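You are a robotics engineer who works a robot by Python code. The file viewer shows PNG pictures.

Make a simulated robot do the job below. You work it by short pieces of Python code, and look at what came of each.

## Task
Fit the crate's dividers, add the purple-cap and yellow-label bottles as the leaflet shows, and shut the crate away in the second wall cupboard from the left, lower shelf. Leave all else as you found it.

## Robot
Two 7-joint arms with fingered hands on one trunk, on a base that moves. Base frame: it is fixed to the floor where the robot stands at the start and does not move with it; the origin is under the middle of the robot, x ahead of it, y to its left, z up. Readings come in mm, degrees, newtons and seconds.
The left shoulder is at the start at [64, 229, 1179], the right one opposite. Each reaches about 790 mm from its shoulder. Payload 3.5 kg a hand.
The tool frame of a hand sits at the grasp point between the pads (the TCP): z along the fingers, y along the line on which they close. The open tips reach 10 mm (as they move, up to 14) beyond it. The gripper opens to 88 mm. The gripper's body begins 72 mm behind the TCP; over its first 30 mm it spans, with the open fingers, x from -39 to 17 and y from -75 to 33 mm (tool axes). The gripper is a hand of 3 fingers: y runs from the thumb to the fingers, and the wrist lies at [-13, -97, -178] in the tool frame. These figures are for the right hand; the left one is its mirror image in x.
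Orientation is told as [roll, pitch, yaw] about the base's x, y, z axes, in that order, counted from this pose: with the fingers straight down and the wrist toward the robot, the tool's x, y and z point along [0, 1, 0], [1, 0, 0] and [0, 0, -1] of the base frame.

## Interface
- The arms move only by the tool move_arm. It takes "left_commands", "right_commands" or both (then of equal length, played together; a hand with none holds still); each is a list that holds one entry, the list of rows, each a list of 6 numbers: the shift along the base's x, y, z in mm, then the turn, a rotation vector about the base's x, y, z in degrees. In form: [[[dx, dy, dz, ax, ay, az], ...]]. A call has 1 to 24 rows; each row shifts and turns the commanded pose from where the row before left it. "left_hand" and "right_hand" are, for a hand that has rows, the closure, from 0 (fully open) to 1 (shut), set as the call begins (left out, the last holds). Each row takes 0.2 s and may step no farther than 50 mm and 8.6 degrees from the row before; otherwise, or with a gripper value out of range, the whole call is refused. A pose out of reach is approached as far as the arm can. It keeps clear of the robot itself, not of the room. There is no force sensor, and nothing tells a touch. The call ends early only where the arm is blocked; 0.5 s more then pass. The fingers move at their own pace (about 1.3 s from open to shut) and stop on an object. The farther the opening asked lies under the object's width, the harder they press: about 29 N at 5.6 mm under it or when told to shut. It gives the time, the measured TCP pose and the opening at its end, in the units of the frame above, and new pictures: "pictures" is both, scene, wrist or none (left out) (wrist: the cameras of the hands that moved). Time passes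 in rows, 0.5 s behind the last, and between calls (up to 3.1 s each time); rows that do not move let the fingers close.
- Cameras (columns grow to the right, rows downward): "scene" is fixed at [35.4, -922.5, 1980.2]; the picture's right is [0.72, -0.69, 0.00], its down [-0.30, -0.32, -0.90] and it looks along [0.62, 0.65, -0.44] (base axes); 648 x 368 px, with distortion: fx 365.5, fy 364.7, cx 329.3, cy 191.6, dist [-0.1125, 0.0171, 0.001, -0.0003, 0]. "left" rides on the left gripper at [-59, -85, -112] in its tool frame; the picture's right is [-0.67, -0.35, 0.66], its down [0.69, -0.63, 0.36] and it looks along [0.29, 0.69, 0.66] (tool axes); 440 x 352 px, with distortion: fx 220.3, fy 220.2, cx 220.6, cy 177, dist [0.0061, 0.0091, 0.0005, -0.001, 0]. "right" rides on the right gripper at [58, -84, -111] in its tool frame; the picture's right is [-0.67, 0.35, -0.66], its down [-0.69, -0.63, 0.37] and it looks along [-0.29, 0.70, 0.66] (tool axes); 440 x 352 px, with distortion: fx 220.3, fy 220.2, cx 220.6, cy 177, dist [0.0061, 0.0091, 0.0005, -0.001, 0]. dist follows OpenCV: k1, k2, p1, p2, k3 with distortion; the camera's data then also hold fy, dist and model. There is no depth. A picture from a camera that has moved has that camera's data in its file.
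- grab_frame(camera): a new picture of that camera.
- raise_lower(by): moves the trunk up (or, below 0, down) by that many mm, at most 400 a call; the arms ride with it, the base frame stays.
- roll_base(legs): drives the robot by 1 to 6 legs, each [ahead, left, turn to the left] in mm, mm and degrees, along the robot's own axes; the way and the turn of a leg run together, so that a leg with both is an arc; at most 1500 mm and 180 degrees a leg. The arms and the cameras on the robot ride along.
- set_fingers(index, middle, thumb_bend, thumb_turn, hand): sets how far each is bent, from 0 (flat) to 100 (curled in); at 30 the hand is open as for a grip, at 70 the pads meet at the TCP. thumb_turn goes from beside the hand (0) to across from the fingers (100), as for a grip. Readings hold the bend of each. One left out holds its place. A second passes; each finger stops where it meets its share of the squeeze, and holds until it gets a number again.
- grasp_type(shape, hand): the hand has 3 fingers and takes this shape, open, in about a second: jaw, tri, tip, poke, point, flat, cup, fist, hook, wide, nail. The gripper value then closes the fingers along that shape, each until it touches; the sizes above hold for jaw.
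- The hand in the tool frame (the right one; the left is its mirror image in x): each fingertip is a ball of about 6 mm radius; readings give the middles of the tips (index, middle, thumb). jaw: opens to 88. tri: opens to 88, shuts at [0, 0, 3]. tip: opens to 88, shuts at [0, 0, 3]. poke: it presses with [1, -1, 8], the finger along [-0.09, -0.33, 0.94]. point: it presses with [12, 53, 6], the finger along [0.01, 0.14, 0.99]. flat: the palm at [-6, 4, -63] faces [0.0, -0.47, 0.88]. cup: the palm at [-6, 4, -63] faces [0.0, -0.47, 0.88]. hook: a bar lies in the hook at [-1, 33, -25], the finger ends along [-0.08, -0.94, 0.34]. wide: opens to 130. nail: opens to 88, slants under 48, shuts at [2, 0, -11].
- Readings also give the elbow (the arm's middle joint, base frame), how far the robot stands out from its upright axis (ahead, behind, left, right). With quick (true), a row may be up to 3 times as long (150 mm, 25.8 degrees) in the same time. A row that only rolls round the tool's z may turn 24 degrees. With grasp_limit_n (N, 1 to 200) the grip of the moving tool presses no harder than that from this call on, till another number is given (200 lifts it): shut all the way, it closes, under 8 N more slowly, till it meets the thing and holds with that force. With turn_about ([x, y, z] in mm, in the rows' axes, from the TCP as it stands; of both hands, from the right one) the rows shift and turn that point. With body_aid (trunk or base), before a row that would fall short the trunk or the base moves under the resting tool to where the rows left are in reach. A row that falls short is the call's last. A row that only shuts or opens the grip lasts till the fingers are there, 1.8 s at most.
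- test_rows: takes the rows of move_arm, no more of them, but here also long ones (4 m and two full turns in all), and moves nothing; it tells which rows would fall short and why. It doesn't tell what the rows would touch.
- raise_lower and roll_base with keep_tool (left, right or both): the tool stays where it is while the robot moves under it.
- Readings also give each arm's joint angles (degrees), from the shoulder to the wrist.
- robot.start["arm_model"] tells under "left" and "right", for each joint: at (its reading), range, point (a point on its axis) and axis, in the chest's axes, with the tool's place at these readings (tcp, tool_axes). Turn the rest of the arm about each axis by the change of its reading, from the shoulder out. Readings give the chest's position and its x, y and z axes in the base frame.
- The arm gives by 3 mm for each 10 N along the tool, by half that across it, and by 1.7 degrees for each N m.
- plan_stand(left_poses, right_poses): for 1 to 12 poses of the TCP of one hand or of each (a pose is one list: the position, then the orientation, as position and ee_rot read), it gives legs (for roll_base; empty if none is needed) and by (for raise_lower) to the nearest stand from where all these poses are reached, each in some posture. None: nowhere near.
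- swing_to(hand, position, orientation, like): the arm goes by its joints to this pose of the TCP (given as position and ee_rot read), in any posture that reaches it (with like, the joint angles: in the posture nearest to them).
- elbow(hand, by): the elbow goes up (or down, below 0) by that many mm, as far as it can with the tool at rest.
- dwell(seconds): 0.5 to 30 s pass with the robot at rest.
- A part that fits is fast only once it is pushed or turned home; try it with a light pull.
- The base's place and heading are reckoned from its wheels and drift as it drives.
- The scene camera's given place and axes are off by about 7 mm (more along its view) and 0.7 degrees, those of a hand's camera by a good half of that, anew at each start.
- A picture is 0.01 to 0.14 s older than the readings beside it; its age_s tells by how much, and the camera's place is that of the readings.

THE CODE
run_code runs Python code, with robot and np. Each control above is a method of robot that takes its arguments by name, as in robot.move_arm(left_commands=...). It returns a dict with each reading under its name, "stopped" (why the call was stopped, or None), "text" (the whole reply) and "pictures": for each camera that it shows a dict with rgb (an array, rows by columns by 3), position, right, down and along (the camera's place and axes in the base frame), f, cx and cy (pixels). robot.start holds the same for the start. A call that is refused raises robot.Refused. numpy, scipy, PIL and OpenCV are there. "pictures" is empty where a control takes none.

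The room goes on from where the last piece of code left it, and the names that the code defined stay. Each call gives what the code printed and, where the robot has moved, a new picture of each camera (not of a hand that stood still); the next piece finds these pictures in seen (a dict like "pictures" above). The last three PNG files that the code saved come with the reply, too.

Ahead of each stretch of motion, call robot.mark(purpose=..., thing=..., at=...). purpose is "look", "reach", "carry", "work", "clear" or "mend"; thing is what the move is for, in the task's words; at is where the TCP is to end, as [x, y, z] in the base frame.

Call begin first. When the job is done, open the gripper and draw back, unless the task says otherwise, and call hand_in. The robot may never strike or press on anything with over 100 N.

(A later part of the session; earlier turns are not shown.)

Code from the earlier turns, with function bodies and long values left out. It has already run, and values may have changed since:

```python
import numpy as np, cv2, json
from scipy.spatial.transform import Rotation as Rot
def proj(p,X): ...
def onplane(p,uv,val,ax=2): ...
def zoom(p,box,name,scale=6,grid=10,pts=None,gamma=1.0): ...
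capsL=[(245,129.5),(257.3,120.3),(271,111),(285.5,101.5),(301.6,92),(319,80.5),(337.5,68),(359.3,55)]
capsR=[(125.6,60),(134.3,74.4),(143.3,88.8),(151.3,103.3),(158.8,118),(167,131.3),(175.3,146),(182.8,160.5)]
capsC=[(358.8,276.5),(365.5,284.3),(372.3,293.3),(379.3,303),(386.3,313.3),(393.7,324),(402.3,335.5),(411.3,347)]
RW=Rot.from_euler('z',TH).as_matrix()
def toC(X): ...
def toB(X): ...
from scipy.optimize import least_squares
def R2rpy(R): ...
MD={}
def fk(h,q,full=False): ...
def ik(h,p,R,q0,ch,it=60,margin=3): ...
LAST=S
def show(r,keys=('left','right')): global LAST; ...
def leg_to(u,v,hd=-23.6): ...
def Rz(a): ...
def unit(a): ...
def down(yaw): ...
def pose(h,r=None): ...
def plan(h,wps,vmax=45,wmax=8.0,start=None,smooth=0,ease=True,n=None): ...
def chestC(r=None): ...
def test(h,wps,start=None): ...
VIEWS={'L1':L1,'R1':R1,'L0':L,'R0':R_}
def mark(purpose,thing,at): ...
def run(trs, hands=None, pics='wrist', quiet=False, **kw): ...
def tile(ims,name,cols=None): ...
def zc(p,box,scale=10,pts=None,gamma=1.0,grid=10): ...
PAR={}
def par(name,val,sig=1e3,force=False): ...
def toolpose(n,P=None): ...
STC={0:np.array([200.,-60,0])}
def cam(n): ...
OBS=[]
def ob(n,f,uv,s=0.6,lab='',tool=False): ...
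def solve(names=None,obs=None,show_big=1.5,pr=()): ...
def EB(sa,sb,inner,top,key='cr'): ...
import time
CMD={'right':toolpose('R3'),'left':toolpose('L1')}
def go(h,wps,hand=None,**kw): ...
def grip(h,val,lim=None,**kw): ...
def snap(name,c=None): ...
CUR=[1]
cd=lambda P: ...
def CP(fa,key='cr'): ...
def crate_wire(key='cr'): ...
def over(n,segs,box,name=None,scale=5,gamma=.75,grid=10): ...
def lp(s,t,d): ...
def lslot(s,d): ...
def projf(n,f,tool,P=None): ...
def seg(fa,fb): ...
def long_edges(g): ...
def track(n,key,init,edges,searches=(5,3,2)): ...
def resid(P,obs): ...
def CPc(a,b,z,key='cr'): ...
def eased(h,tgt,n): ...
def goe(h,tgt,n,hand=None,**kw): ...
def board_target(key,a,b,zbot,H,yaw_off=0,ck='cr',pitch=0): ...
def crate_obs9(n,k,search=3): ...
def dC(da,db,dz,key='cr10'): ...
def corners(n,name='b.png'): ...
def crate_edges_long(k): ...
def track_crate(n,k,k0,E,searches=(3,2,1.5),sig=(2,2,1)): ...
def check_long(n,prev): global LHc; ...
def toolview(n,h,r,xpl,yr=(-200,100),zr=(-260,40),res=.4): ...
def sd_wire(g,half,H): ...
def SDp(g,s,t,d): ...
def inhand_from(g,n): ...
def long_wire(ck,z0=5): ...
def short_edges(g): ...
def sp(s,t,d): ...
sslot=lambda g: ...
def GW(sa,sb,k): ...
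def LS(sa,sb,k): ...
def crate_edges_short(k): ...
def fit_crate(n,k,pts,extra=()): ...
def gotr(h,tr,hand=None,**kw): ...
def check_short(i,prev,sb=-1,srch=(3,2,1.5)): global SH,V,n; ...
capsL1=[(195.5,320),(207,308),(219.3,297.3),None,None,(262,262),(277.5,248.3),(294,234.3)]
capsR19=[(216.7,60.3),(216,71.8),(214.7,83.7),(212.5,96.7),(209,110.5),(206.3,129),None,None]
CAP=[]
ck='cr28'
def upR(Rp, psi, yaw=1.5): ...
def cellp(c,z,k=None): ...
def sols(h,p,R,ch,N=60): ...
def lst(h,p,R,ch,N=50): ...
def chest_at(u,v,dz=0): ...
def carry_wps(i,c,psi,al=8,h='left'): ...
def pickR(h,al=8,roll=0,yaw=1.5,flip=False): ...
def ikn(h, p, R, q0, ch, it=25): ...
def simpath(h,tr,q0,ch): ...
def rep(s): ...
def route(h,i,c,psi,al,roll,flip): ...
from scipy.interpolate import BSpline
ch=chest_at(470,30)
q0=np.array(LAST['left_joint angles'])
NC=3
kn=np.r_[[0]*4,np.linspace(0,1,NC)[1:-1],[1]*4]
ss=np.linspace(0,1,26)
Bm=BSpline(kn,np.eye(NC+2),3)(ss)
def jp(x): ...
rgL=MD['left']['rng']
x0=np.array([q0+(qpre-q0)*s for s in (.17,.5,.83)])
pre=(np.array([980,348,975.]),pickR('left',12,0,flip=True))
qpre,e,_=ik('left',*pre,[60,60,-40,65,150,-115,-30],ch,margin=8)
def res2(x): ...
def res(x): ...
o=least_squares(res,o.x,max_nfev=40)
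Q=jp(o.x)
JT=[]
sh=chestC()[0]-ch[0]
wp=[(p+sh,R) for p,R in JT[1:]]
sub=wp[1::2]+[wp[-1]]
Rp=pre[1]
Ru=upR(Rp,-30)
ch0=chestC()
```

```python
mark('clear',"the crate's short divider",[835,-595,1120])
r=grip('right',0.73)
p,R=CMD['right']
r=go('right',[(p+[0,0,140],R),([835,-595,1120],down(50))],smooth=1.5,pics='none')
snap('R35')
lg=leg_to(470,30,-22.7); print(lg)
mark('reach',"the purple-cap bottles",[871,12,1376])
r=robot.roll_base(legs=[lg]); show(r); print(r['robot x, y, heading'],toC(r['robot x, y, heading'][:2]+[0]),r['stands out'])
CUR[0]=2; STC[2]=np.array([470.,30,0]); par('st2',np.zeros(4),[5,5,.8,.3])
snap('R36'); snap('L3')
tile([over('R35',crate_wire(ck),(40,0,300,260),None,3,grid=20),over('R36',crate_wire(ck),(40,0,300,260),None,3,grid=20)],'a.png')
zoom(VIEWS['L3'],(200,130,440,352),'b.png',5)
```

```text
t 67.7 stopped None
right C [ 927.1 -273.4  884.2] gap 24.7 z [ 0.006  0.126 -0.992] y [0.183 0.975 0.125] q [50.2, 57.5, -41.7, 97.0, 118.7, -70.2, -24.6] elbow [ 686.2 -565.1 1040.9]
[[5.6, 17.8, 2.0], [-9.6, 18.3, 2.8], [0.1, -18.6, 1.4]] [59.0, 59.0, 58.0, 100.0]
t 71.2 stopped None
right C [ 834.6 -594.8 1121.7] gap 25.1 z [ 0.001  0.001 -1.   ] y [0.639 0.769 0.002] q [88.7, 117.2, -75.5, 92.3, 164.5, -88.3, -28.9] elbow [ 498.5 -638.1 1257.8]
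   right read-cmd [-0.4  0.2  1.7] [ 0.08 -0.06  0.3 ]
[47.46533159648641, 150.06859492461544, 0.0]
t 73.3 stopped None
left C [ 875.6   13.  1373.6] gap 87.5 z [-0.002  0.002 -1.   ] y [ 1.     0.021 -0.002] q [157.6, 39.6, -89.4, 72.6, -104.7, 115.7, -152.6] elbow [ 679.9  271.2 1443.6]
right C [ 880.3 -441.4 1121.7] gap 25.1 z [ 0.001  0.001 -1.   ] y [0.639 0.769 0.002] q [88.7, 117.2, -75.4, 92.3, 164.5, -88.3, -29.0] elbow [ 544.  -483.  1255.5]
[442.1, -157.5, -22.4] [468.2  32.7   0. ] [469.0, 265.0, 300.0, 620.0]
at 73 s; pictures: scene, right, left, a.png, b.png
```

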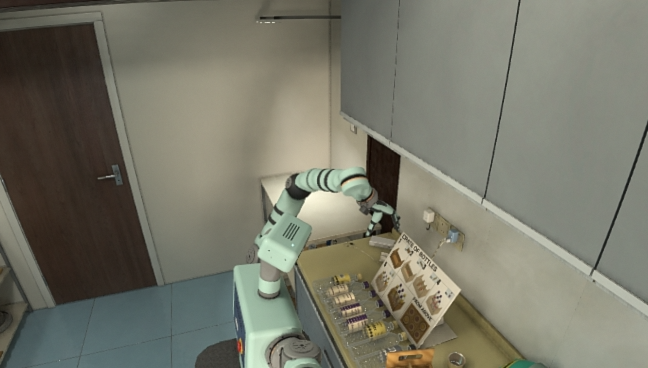

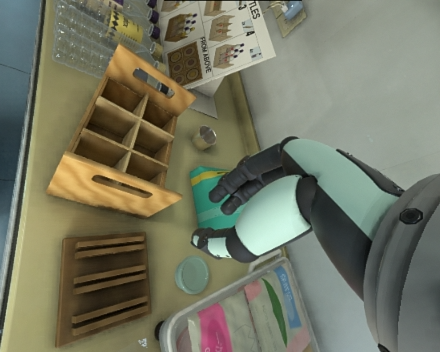

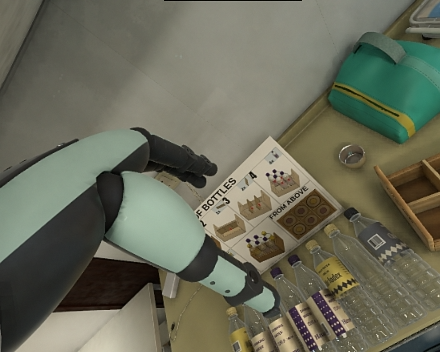

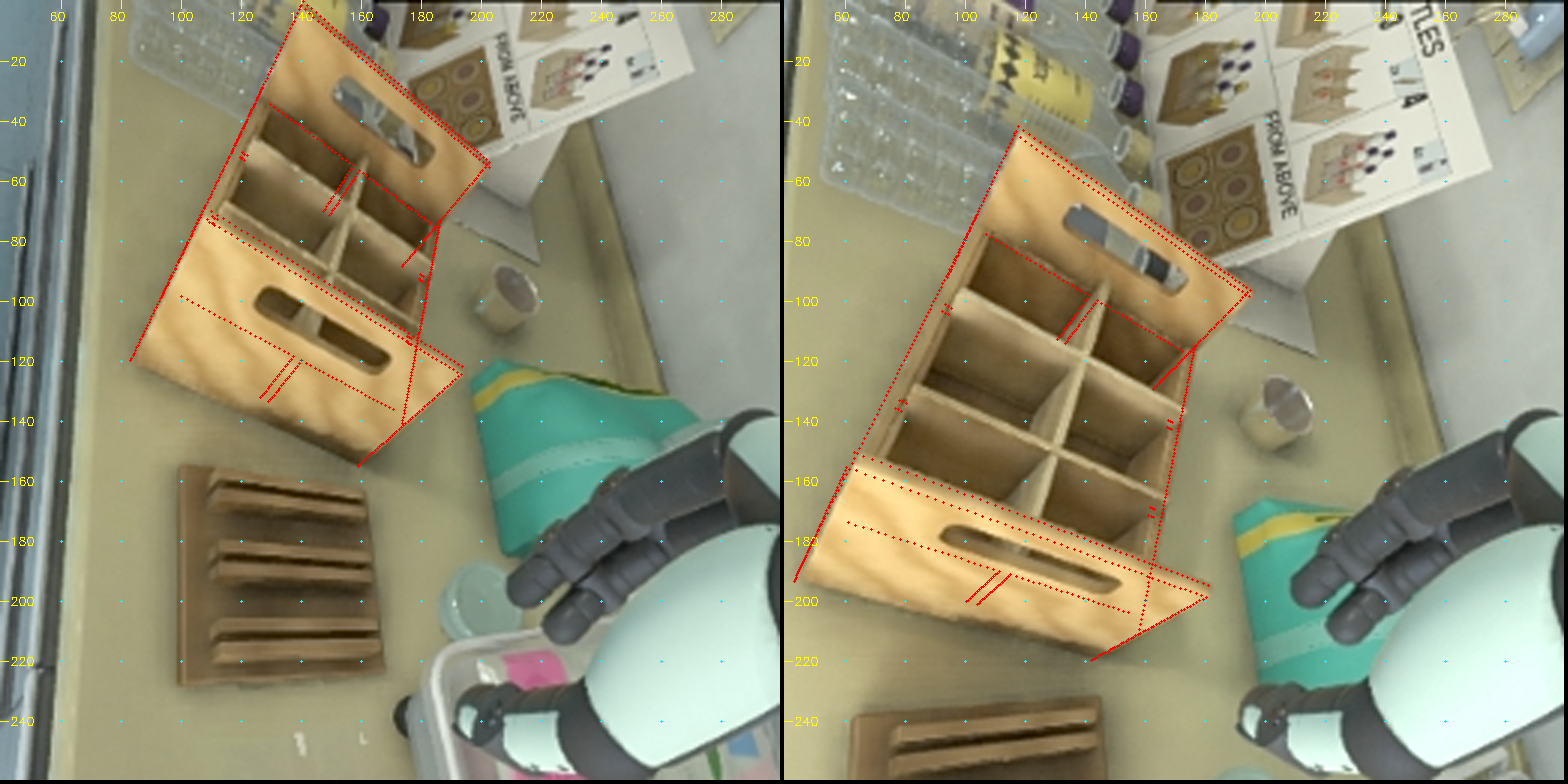

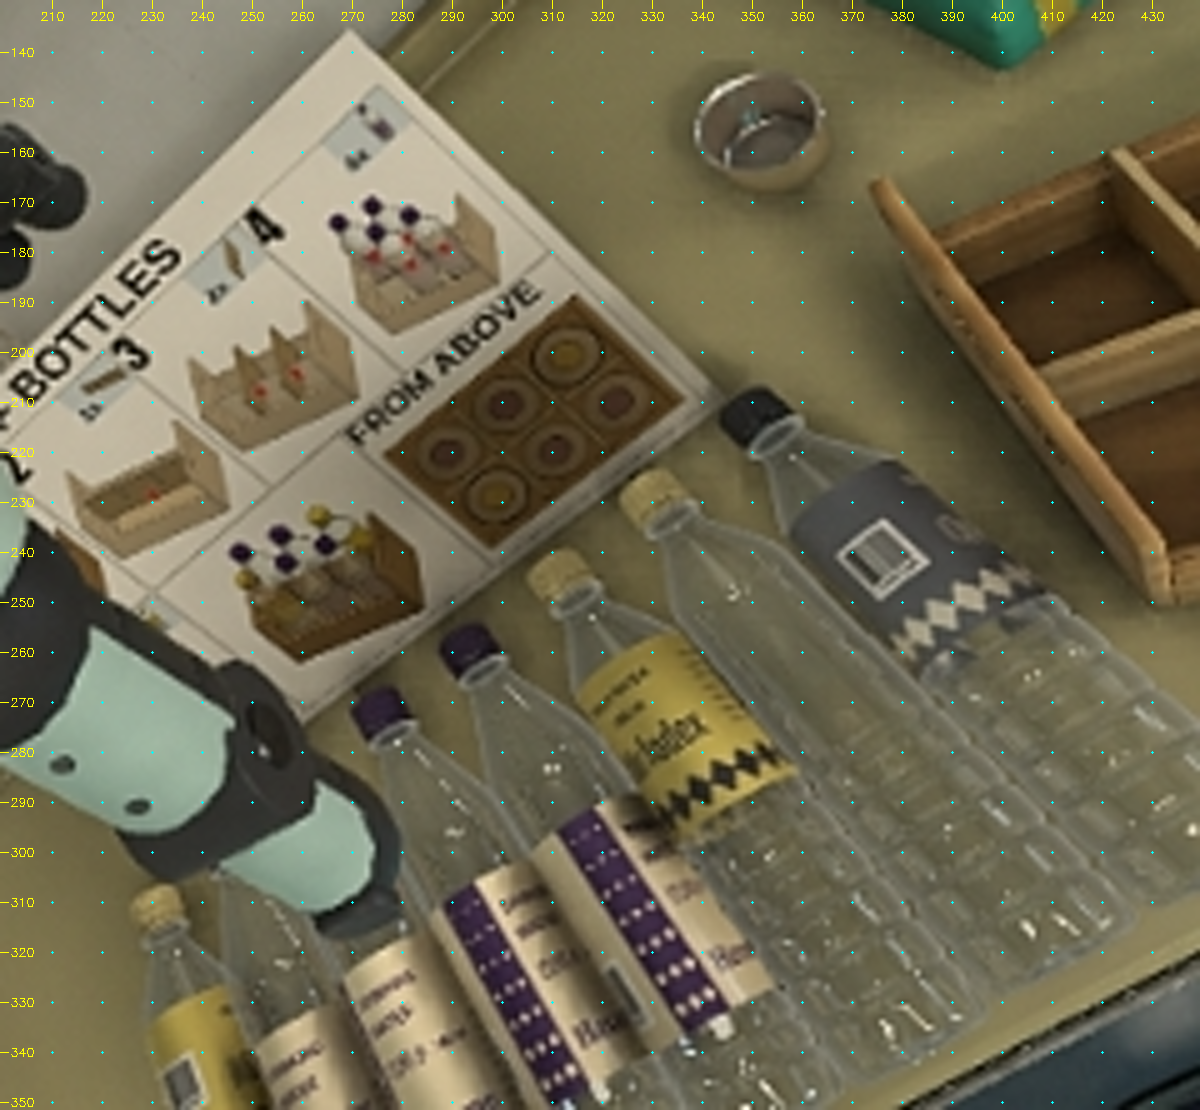

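```python
def stT(p,R):
    s=CUR[0]; e=PAR['st%d'%s]; c=STC[s]; Qz=Rz(e[2]); return Qz@(p-c)+c+[e[0],e[1],e[3]],Qz@R
def stTi(p,R):
    s=CUR[0]; e=PAR['st%d'%s]; c=STC[s]; Qz=Rz(-e[2]); return Qz@(p-c-[e[0],e[1],e[3]])+c,Qz@R
def posew(h,r=None): return stT(*pose(h,r))
def rows_of(tr):
    M=RW@Rz(-PAR['st%d'%CUR[0]][2])
    return [[float(v) for v in np.r_[M@(b[0]-a[0]),np.degrees(M@Rot.from_matrix(b[1]@a[1].T).as_rotvec())]] for a,b in zip(tr[:-1],tr[1:])]
def gotrs(trs,hands=None,**kw):
    r=run(trs,hands,**kw)
    for h,tr in trs.items():
        p,R=posew(h,r); CMD[h]=(p,R) if r['stopped'] else tr[-1]; print('  read-cmd',(p-tr[-1][0]).round(1),np.degrees(Rot.from_matrix(R@tr[-1][1].T).as_rotvec()).round(2))
    return r
def gotr(h,tr,hand=None,**kw): return gotrs({h:tr},{h:hand} if hand is not None else None,**kw)
def go(h,wps,hand=None,vmax=45,wmax=8.0,smooth=0,n=None,**kw): return gotr(h,plan(h,wps,vmax,wmax,start=CMD[h],smooth=smooth,n=n),hand,**kw)
def goe(h,tgt,n,hand=None,**kw): return gotr(h,[CMD[h]]+eased(h,tgt,n),hand,**kw)
def test(h,wps):
    tr=[CMD[h]]+[(np.array(w[0],float),w[1]) for w in wps]
    r=robot.test_rows(**{h+'_commands':[rows_of(tr)]}); print(r['text'].split('\n')[0][:600]); return r
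def swing(h,p,R,like):
    p2,R2=stTi(np.array(p,float),R)
    r=robot.swing_to(hand=h,position=[float(x) for x in toB(p2)],orientation=[float(x) for x in R2rpy(RW@R2)],like=[float(x) for x in like])
    show(r,(h,)); CMD[h]=(np.array(p,float),R); print(r['text'][:300] if r['stopped'] else ''); return r
CMD['right']=toolpose('R36'); CMD['left']=toolpose('L3')
ch=chestC(); p,R=fk('left',Q[15]); pm,Rm=ch[1]@p+ch[0],ch[1]@R; print(pm,R2rpy(RW@Rm))
mark('reach',"the purple-cap bottles",CAP[1])
r=swing('left',pm,Rm,Q[15])
JT2=[]
for q in Q[16:]:
    p,R=fk('left',q); JT2.append((ch[1]@p+ch[0],ch[1]@R))
JT2[-1]=pre
Rp=pre[1]; Ru=upR(Rp,-30)
r_=test('left',JT2+[(CAP[1],Rp),(CAP[1]+[-10,0,70],Rp),(cellp('FR',1200),Ru),(cellp('FR',1049),Ru)])
snap('L4'); snap('R37')
```

```text
[ 966.76112677   73.15136036 1060.46487716] [ 103.54757408   64.36421134 -125.89534945]
t 76.9 stopped None
left C [ 966.5   73.5 1060.9] gap 87.7 z [ 0.904 -0.415  0.1  ] y [-0.092 -0.419 -0.903] q [113.7, 61.3, -108.0, 133.6, 25.6, -48.0, -34.6] elbow [ 770.6  426.3 1275.5]

every row is in reach
at 77 s; pictures: scene, left
```

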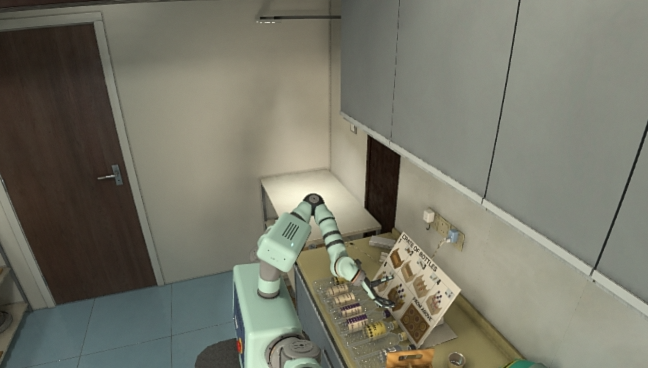

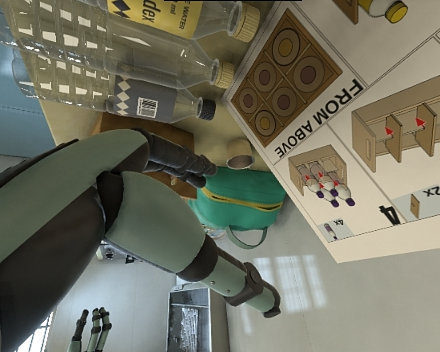

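```python
r=go('left',JT2,hand=0.46,smooth=1)
snap('L5')
zoom(VIEWS['L4'],(170,0,440,280),'a.png',5)
zoom(VIEWS['L5'],(0,0,440,352),'b.png',3,20,pts=proj(cam('L5'),np.array(CAP)))
print(r['left_fingertips'])
```

```text
t 81.2 stopped None
left C [979.9 348.4 974.3] gap 45.5 z [-0.211 -0.006 -0.977] y [ 0.026 -1.     0.   ] q [78.7, 69.8, -67.7, 69.4, 165.1, -105.2, -37.9] elbow [ 740.1  494.7 1161. ]
  read-cmd [-0.1  0.4 -0.7] [-0.01  0.2  -0.  ]
[[-4.8, 28.7, 2.9], [8.9, 29.8, 2.7], [0.1, -30.2, 1.4]]
at 81 s; pictures: scene, left, a.png, b.png
```

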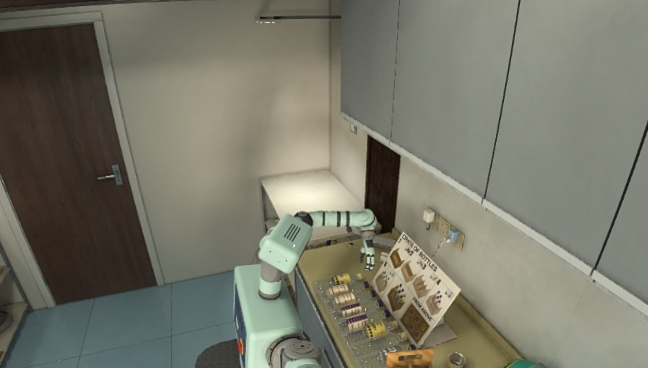

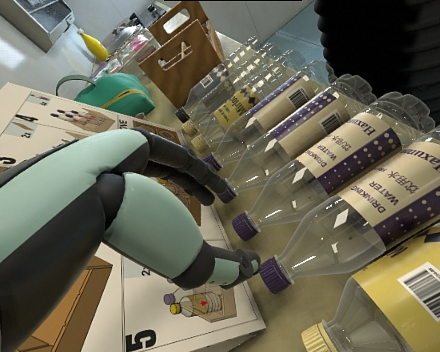

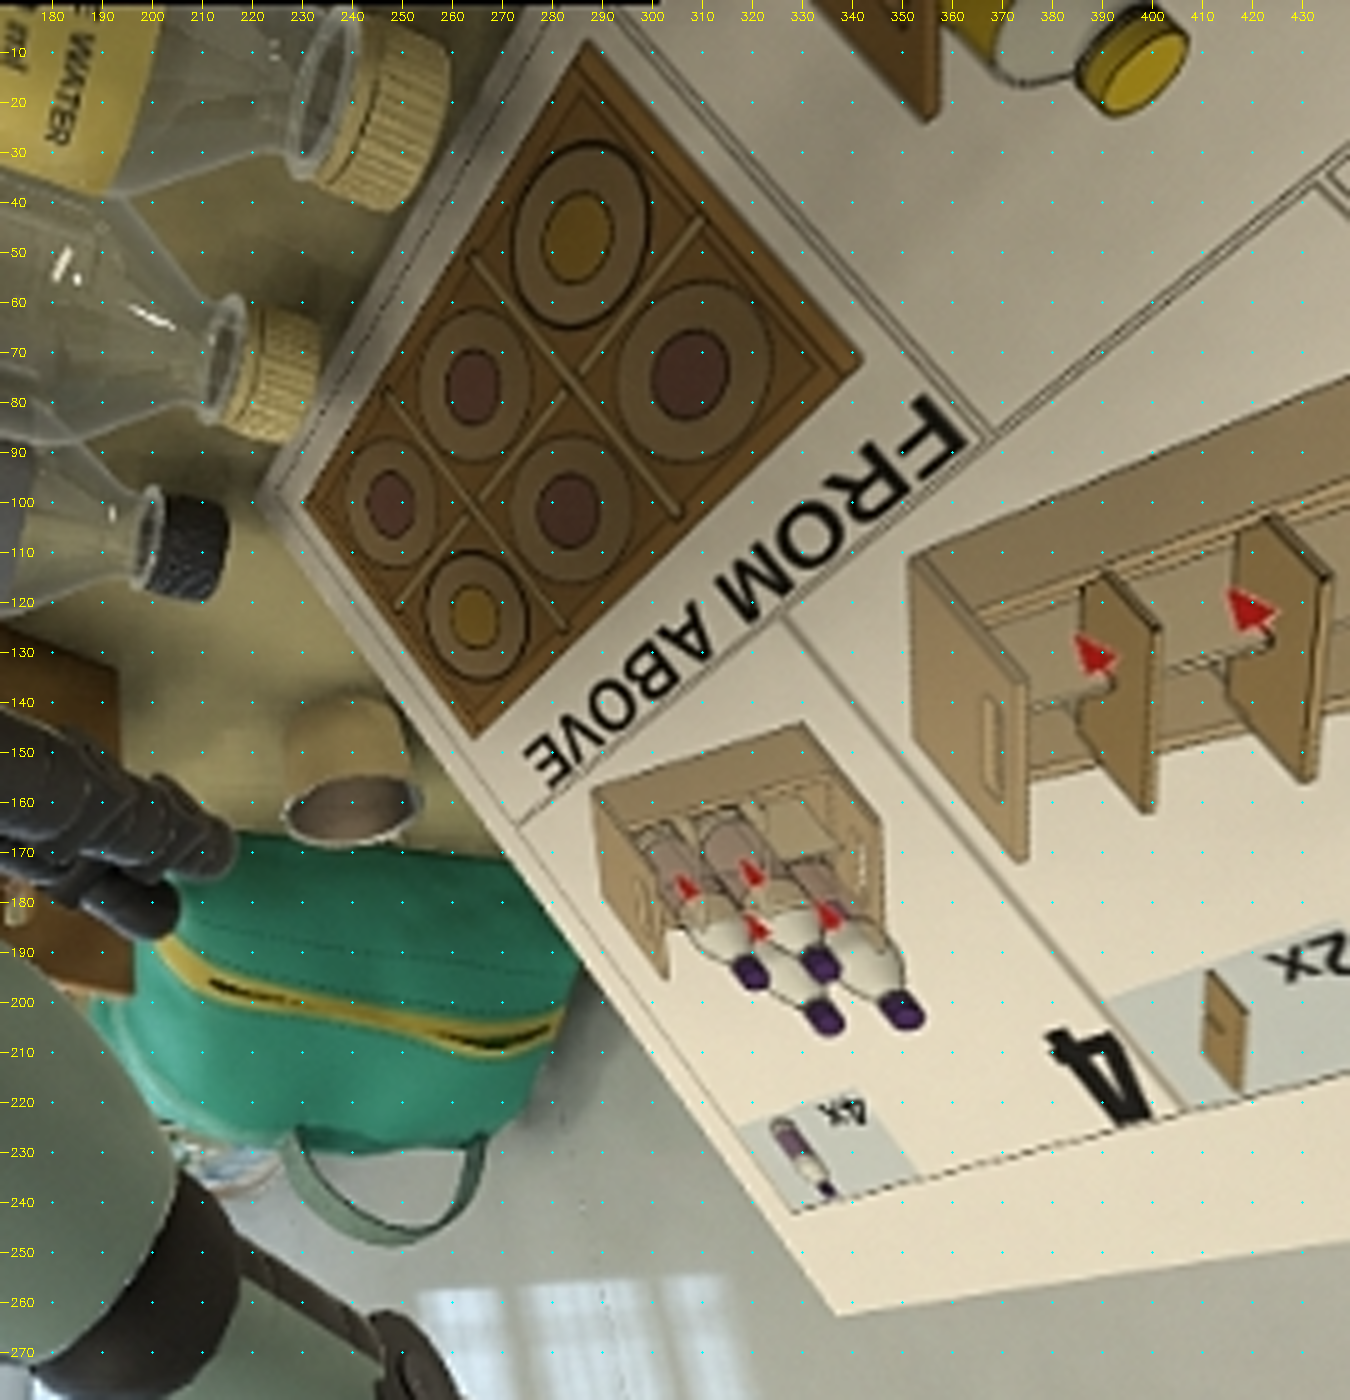

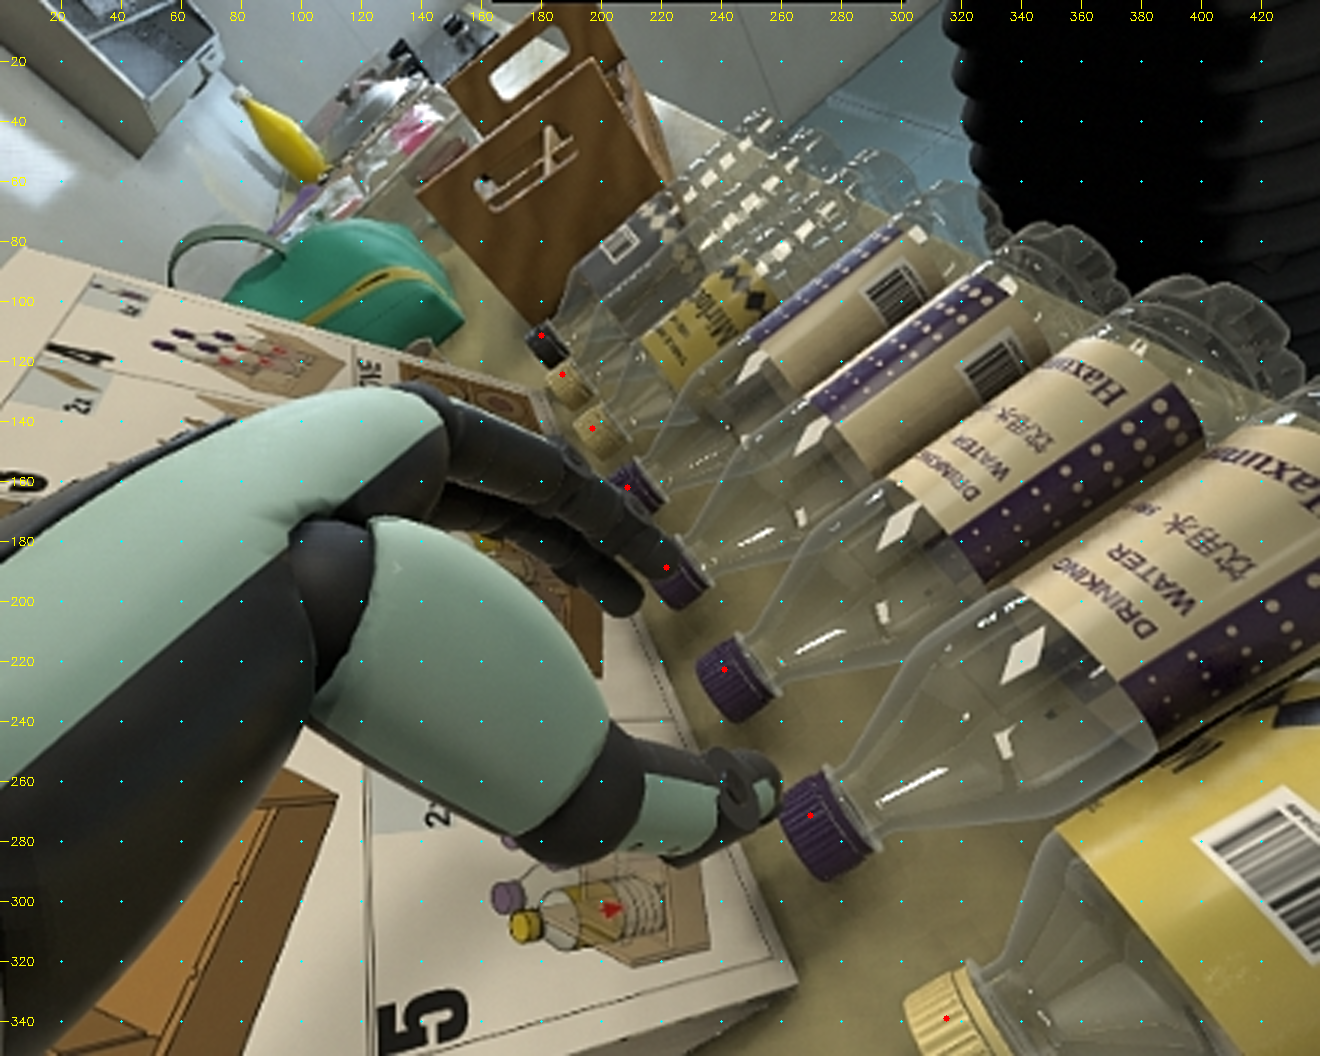

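```python
V=VIEWS['L5']
tile([zc(V,(222,200,312,305),7,gamma=.75),zc(V,(130,0,225,130),6,gamma=.7),zc(V,(190,165,240,215),9,gamma=.6),zc(V,(0,70,40,100),9)],'a.png',2)
zoom(VIEWS['R36'],(35,30,290,230),'b.png',6)
```

```text
at 81 s; pictures: a.png, b.png
```

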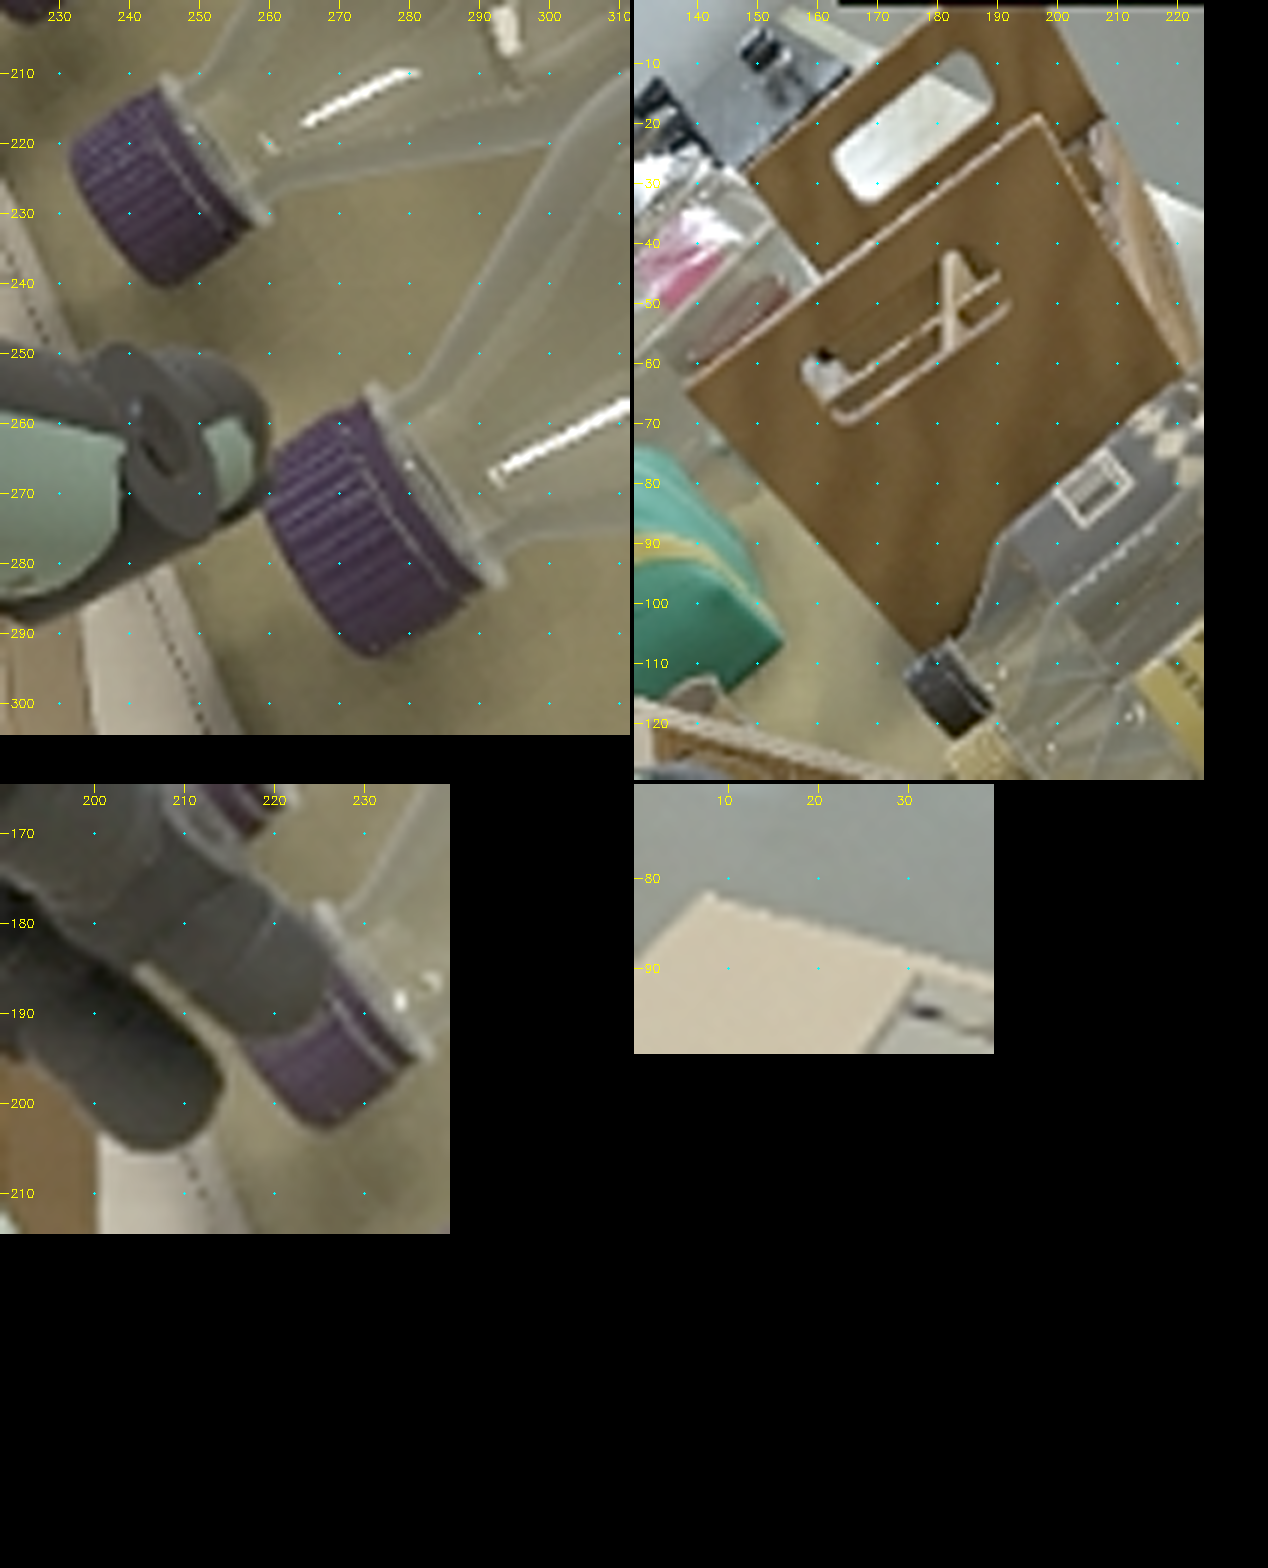

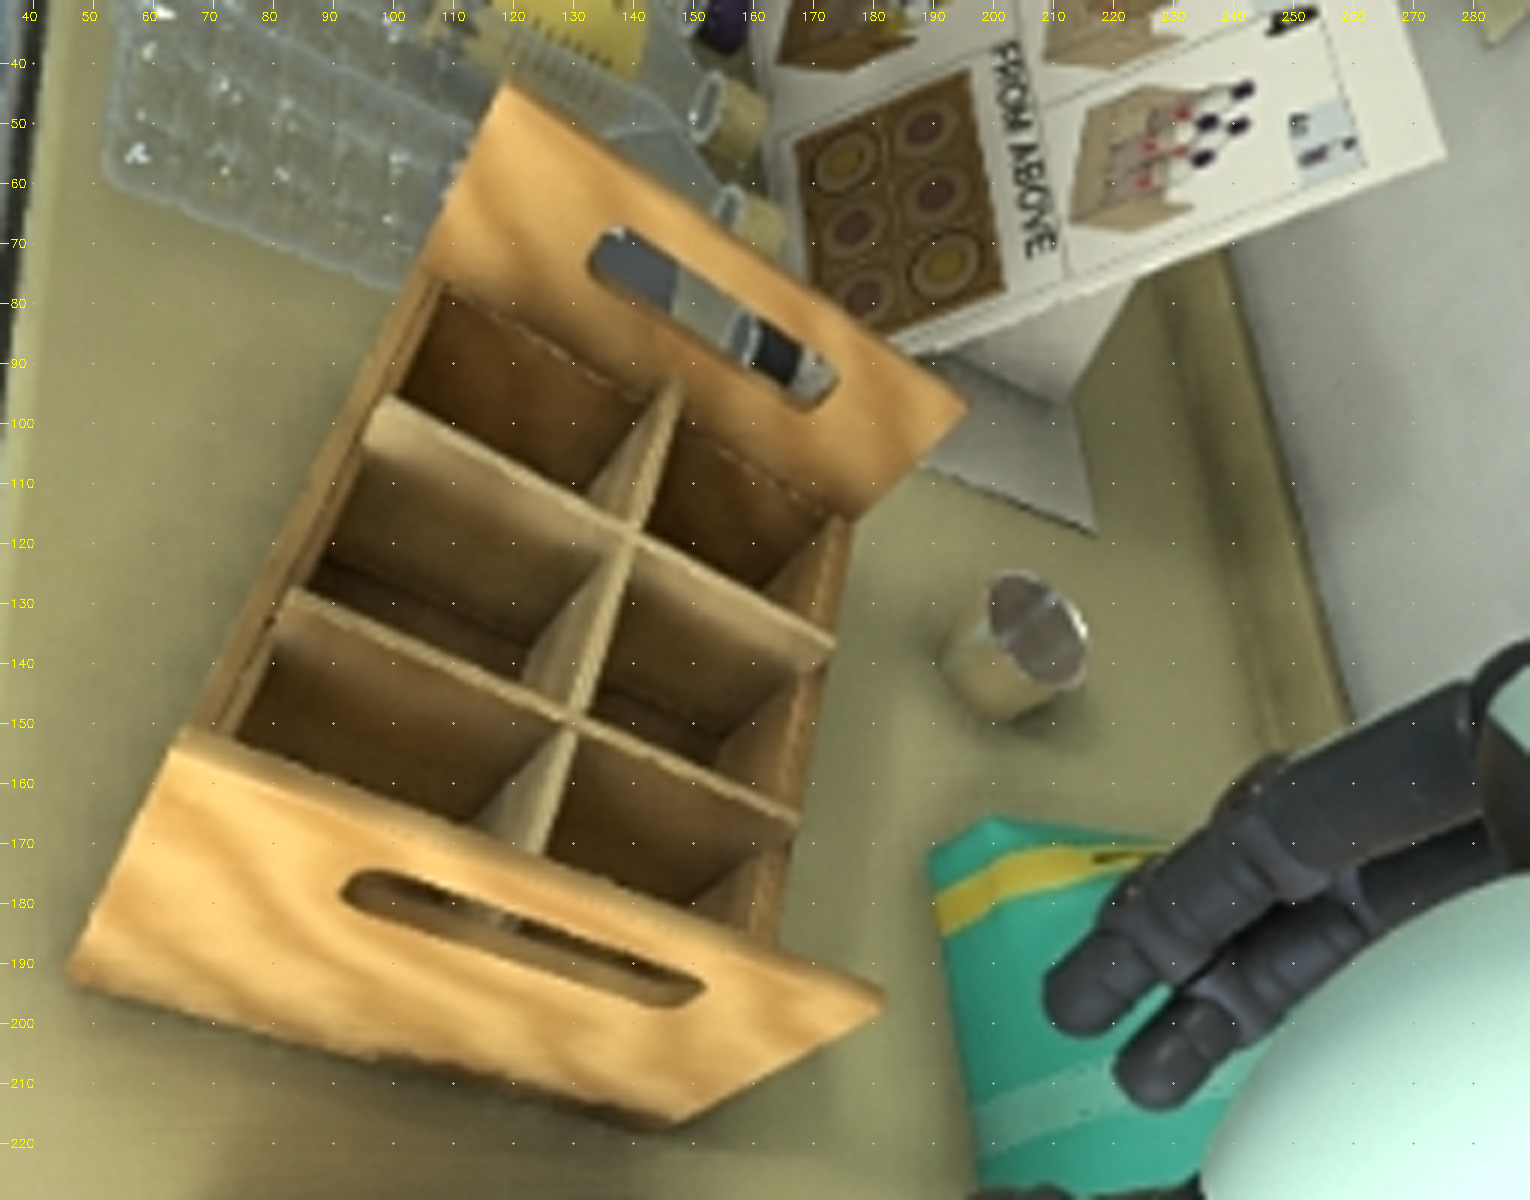

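```python
par('crF',PAR['cr28'],[1,1,.3],force=True); k='crF'; ck='crF'
def pt(nm): return lambda P:P['p_'+nm]
for n,d in {'L3':{'lTR':(269.6,135.3),'faTL':(276.3,220.3),'faTR':(315,188.3),'faBL':(298.3,239.5),'faBR':(336.7,209.3)},
            'L4':{'faBL':(286.7,7.3),'faTL':(342.3,71.7),'faTR':(264.3,147.7),'faBR':(230.3,99.7),'lTR':(337,262.7)},
            'L5':{'lTR':(7.5,81.5)},
            'R36':{'lTR':(275.5,55.5),'faTL':(195.8,40.7),'faTR':(202,78),'faBL':(166.3,53),'foot':(217.3,119)}}.items():
    for nm,uv in d.items(): ob(n,pt(nm),uv,.6,nm)
def DX(a,b,k='crF'): return CP(lambda c,P:(a,b*c[5],P['zl'][0]),k)
for n,f,uv in [('L3',EB(1,1,.5,1,k),(375,165.3)),('L3',EB(-1,1,.5,1,k),(432,250)),('L5',EB(-1,1,0,1,k),(197.2,19.5)),('L5',EB(1,1,0,1,k),(137.6,64.3)),
   ('R36',EB(-1,1,.5,1,k),(118.3,42.7)),('R36',EB(1,1,.8,1,k),(196,97.3)),('R36',EB(-1,-1,0,1,k),(62.5,154.5)),('R36',EB(1,-1,0,1,k),(182,197.5)),('R36',EB(-1,-1,0,0,k),(45.3,192.3)),('R36',EB(1,-1,0,0,k),(146,218.7)),
   ('R36',DX(0,1),(140,118.3)),('R36',DX(0,-1),(130.3,149.3)),('R36',DX(-74,1),(97.7,95.7)),('R36',DX(74,1),(173.7,136.7)),('R36',DX(-74,-1),(82.3,128.3)),('R36',DX(74,-1),(167.5,166.3))]:
    ob(n,f,uv,.6,'cF')
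for tip,uv in [((-4.8,28.7,2.9),(219,186)),((8.9,29.8,2.7),(207,198.3))]: ob('L5',(lambda P,t=np.array(tip):t),uv,0.7,'tip',True)
capobs={0:{'L3':(231,310.5)},1:{'L5':(274.8,275)},2:{'L5':(244.5,226.3)},3:{'L3':(275.3,272),'L5':(226,191)},4:{'L3':(293.3,259.5)},5:{'L3':(311.8,244.5),'L4':(246.3,23.3)},6:{'L3':(330.5,229),'L4':(223.3,74.3)},7:{'L3':(350.7,212.7),'L4':(206,109.3),'L5':(181.7,114.3)}}
for i in range(8):
    par('cap%d'%i,CAP[i],force=True); f=lambda P,i=i:P['cap%d'%i]
    for n,uv in capobs[i].items(): ob(n,f,uv,.8,'cap%d'%i)
    for n,uv in [('L0',capsL[i]),('R0',capsR[i]),('C',capsC[i]),('L1',capsL1[i]),('R19',capsR19[i])]:
        if uv: ob(n,f,uv,1.5,'cap%d'%i)
used=set(o[0] for o in OBS)
names=[k_ for k_ in PAR if (k_[:2]=='v_' and k_[2:] in used) or k_[:2]=='p_' or k_[:3]=='cap' or k_ in('mL','mR','mC','st0','st2','cr','zc','cd','ld','ldd','s1','s2','sdd','tw','lh','cr9','zl','cr19','crF')]
t0=time.time(); solve(names,pr=['mL','mR','st2','crF','zc','cd','zl','v_L4','v_L5','v_R36']+['cap%d'%i for i in range(8)],show_big=2); print(time.time()-t0)
```

```text
rms 0.98 [('R9', 'g9', [2.5, 0.0]), ('L3', 'cF', [-0.8, -10.6]), ('R36', 'cF', [-2.6, -0.1])]
mL [1.74, 5.05, 4.7, 0.04, -0.01, -0.01] +- [0.69, 0.85, 0.71, 0.1, 0.1, 0.11]
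mR [4.38, -7.38, -7.48, 0.05, -0.46, 0.4] +- [0.51, 0.61, 0.61, 0.09, 0.07, 0.09]
st2 [-0.37, -0.49, -0.08, -0.05] +- [0.88, 1.72, 0.15, 0.28]
crF [916.38, -235.63, -14.81] +- [0.82, 0.75, 0.19]
zc [821.62] +- [0.96]
cd [81.2, 119.84, 7.09, 138.55, 64.71, 36.92, 71.87, 108.57, 9.71] +- [0.23, 0.3, 0.22, 0.89, 0.96, 0.15, 0.26, 0.37, 1.18]
zl [82.14] +- [0.99]
v_L4 [0.06, -0.41, -0.26, -0.02, 0.02, 0.01] +- [0.68, 0.71, 0.66, 0.1, 0.09, 0.1]
v_L5 [0.27, 0.15, 0.69, -0.06, -0.01, -0.03] +- [0.72, 0.75, 0.71, 0.09, 0.09, 0.09]
v_R36 [-0.44, 0.06, -0.44, -0.01, 0.04, 0.06] +- [0.7, 0.7, 0.64, 0.08, 0.09, 0.09]
cap0 [987.72, 414.63, 856.76] +- [2.93, 4.79, 4.87]
cap1 [994.51, 353.23, 853.69] +- [1.69, 1.54, 2.74]
cap2 [999.74, 287.48, 854.03] +- [1.61, 1.75, 2.36]
cap3 [1001.83, 222.52, 853.37] +- [1.53, 1.68, 1.92]
cap4 [1003.07, 156.49, 853.82] +- [2.48, 2.79, 4.08]
cap5 [1007.11, 91.6, 851.59] +- [1.44, 1.26, 2.18]
cap6 [1010.86, 26.38, 851.78] +- [1.58, 1.52, 2.43]
cap7 [1012.41, -39.14, 853.3] +- [1.31, 1.56, 1.74]
21.843242168426514
at 81 s; pictures: none, as the robot has not moved
```

```python
OBS[:]=[o for o in OBS if not(o[0]=='L3' and o[4]=='cF' and o[2][0]>430)]
zc0=PAR['zc'][0]; ZA=zc0+32
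CAP=[PAR['cap%d'%i].copy() for i in range(8)]
CAP[1]=onplane(cam('L5'),(274.8,275),ZA); CAP[2]=onplane(cam('L5'),(244.5,226.3),ZA); print(CAP[1],CAP[2])
CMD['left']=toolpose('L5')
def grasp_pose(i,al,yaw=1.4):
    Rp=pickR('left',al,0,yaw,flip=True); ax=Rz(yaw)@[1,0,0]
    c=CAP[i].copy(); c[2]=ZA
    return c-2.7*ax-2*Rp[:,2],Rp
gp=grasp_pose(1,12)
r=go('left',[(gp[0]-55*gp[1][:,2],gp[1]),gp],vmax=26,smooth=.8)
snap('L6')
def cyl_wire(c,ax,r,s0,s1):
    ax=unit(ax); e1=unit(np.cross(ax,[.1,.2,1] if abs(ax[2])<.9 else [1,0,0])); e2=np.cross(ax,e1); t=np.linspace(0,2*np.pi,25); o=[]
    for s in (s0,s1):
        P=[c+ax*s+r*(np.cos(a)*e1+np.sin(a)*e2) for a in t]; o+=list(zip(P[:-1],P[1:]))
    return o
over('L6',cyl_wire(CAP[1],[1,.02,0],15,-9,9),(150,120,330,300),'a.png',6);
```

```text
[994.36464169 353.2866159  853.61805792] [999.72402297 287.33484211 853.61805792]
t 82.7 stopped None
left C [990.4 354.1 854.3] gap 45.5 z [-0.211 -0.006 -0.977] y [ 0.026 -1.     0.   ] q [62.6, 56.3, -53.9, 56.1, 149.7, -104.6, -47.0] elbow [ 753.3  467.1 1076. ]
  read-cmd [-1.7 -0.3 -1.3] [-0.    0.2   0.02]
at 83 s; pictures: scene, left, a.png
```

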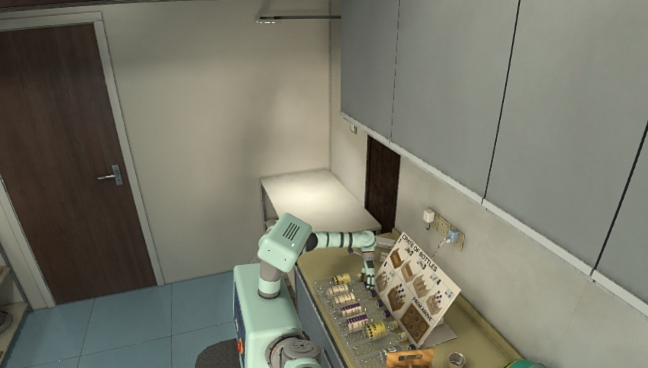

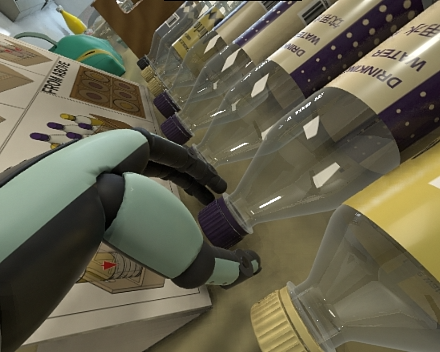

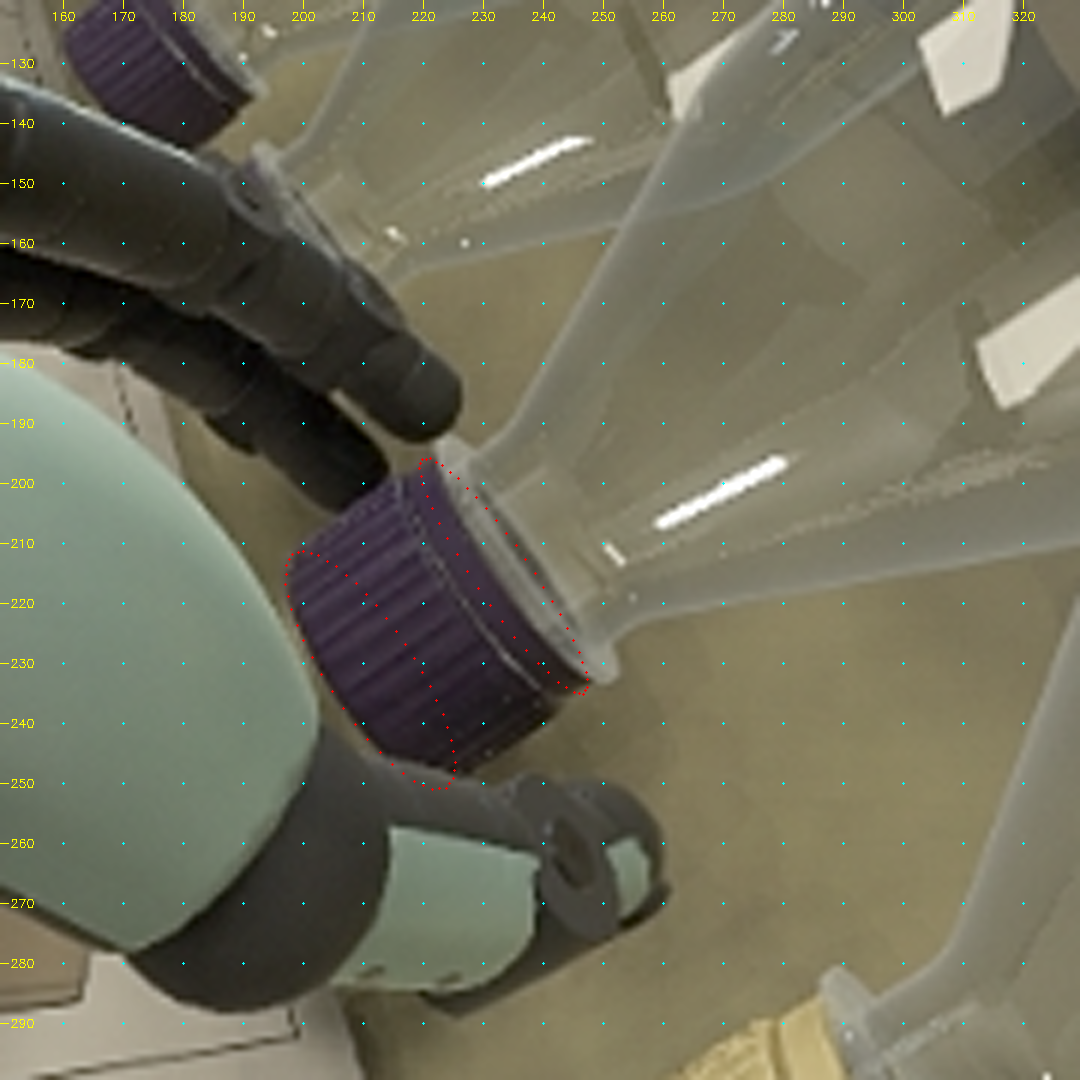

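```python
import inspect
p,Rp=grasp_pose(1,12)
mark('reach','purple-cap bottle',p)
r=grip('left',1.0)
snap('L7'); 
zoom(VIEWS['L7'],(0,0,440,352),'a.png',2,0,gamma=.8)
```

```text
t 84.2 stopped None
left C [990.1 353.8 853.7] gap 24.6 z [-0.21  -0.005 -0.978] y [ 0.026 -1.     0.   ] q [62.7, 56.4, -53.9, 56.2, 149.7, -104.5, -46.9] elbow [ 752.6  470.4 1077. ]
[[-5.7, 14.0, 2.7], [9.5, 16.8, 2.8], [0.0, -20.2, 1.8]] [62.0, 60.0, 57.0, 100.0]
at 85 s; pictures: scene, left, a.png
```

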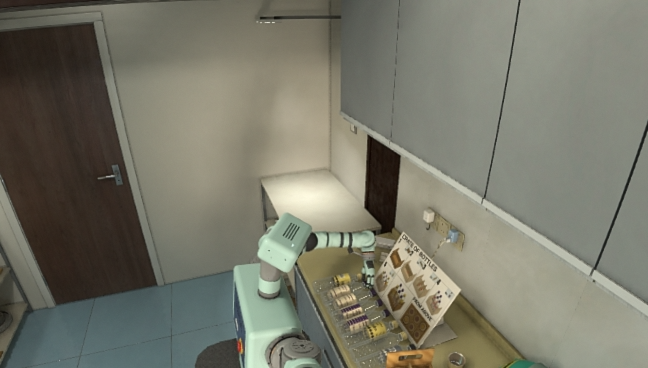

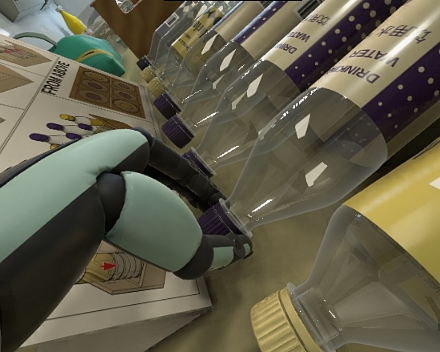

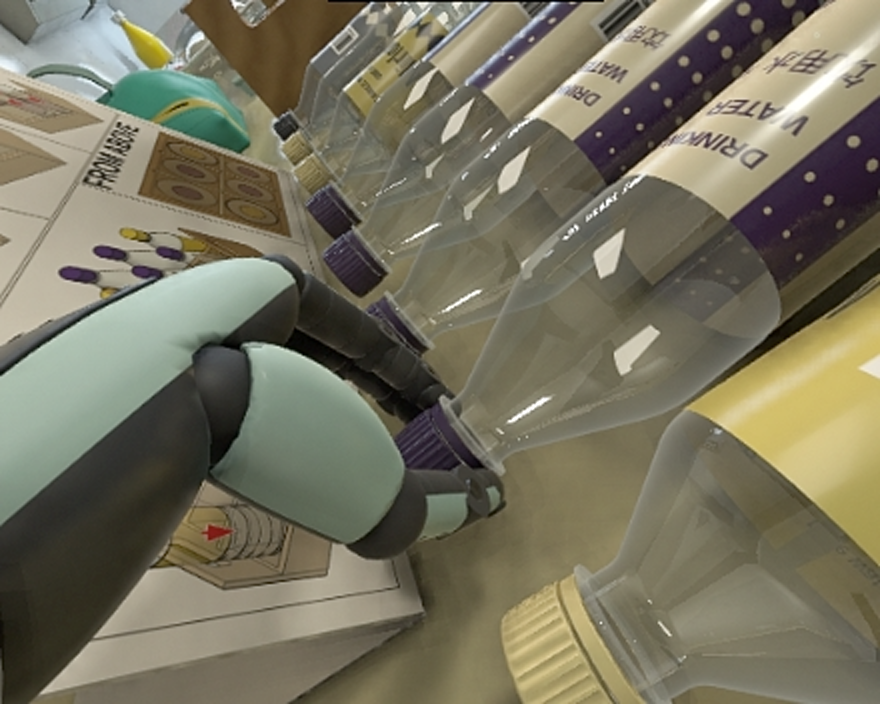

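```python
ax=Rz(1.4)@[1,0,0]; c1=CAP[1].copy(); c1[2]=ZA
def bottle_wire(c,ax):
    return cyl_wire(c,ax,15,-9,9)+cyl_wire(c,ax,32.2,-85,-223)
box=(150,150,300,290)
p7,R7=toolpose('L7'); print(p7, CMD['left'][0])
tips=[p7+R7@np.array(t) for t in LAST['left_fingertips']]
print([ (t-c1).round(1) for t in tips])
segs=bottle_wire(c1,ax)
i1=over('L6',segs,box,None,5); i2=over('L7',segs,box,None,5)
for t in tips:
    u,v=proj(cam('L7'),t[None])[0]; cv2.circle(i2,(int((u-box[0]+.5)*5),int((v-box[1]+.5)*5)),6,(0,255,0),1)
tile([i1,i2],'a.png')
tile([zc(VIEWS['L6'],box,5,None,.7,0),zc(VIEWS['L7'],box,5,None,.7,0)],'b.png')
```

```text
[990.03187895 354.00682591 854.62041899] [992.08114692 353.23080849 855.57435312]
[array([-10.1, -13.4,  -0.4]), array([  4.8, -15.9,  -3.7]), array([-5.2, 20.9, -0.8])]
at 85 s; pictures: a.png, b.png
```

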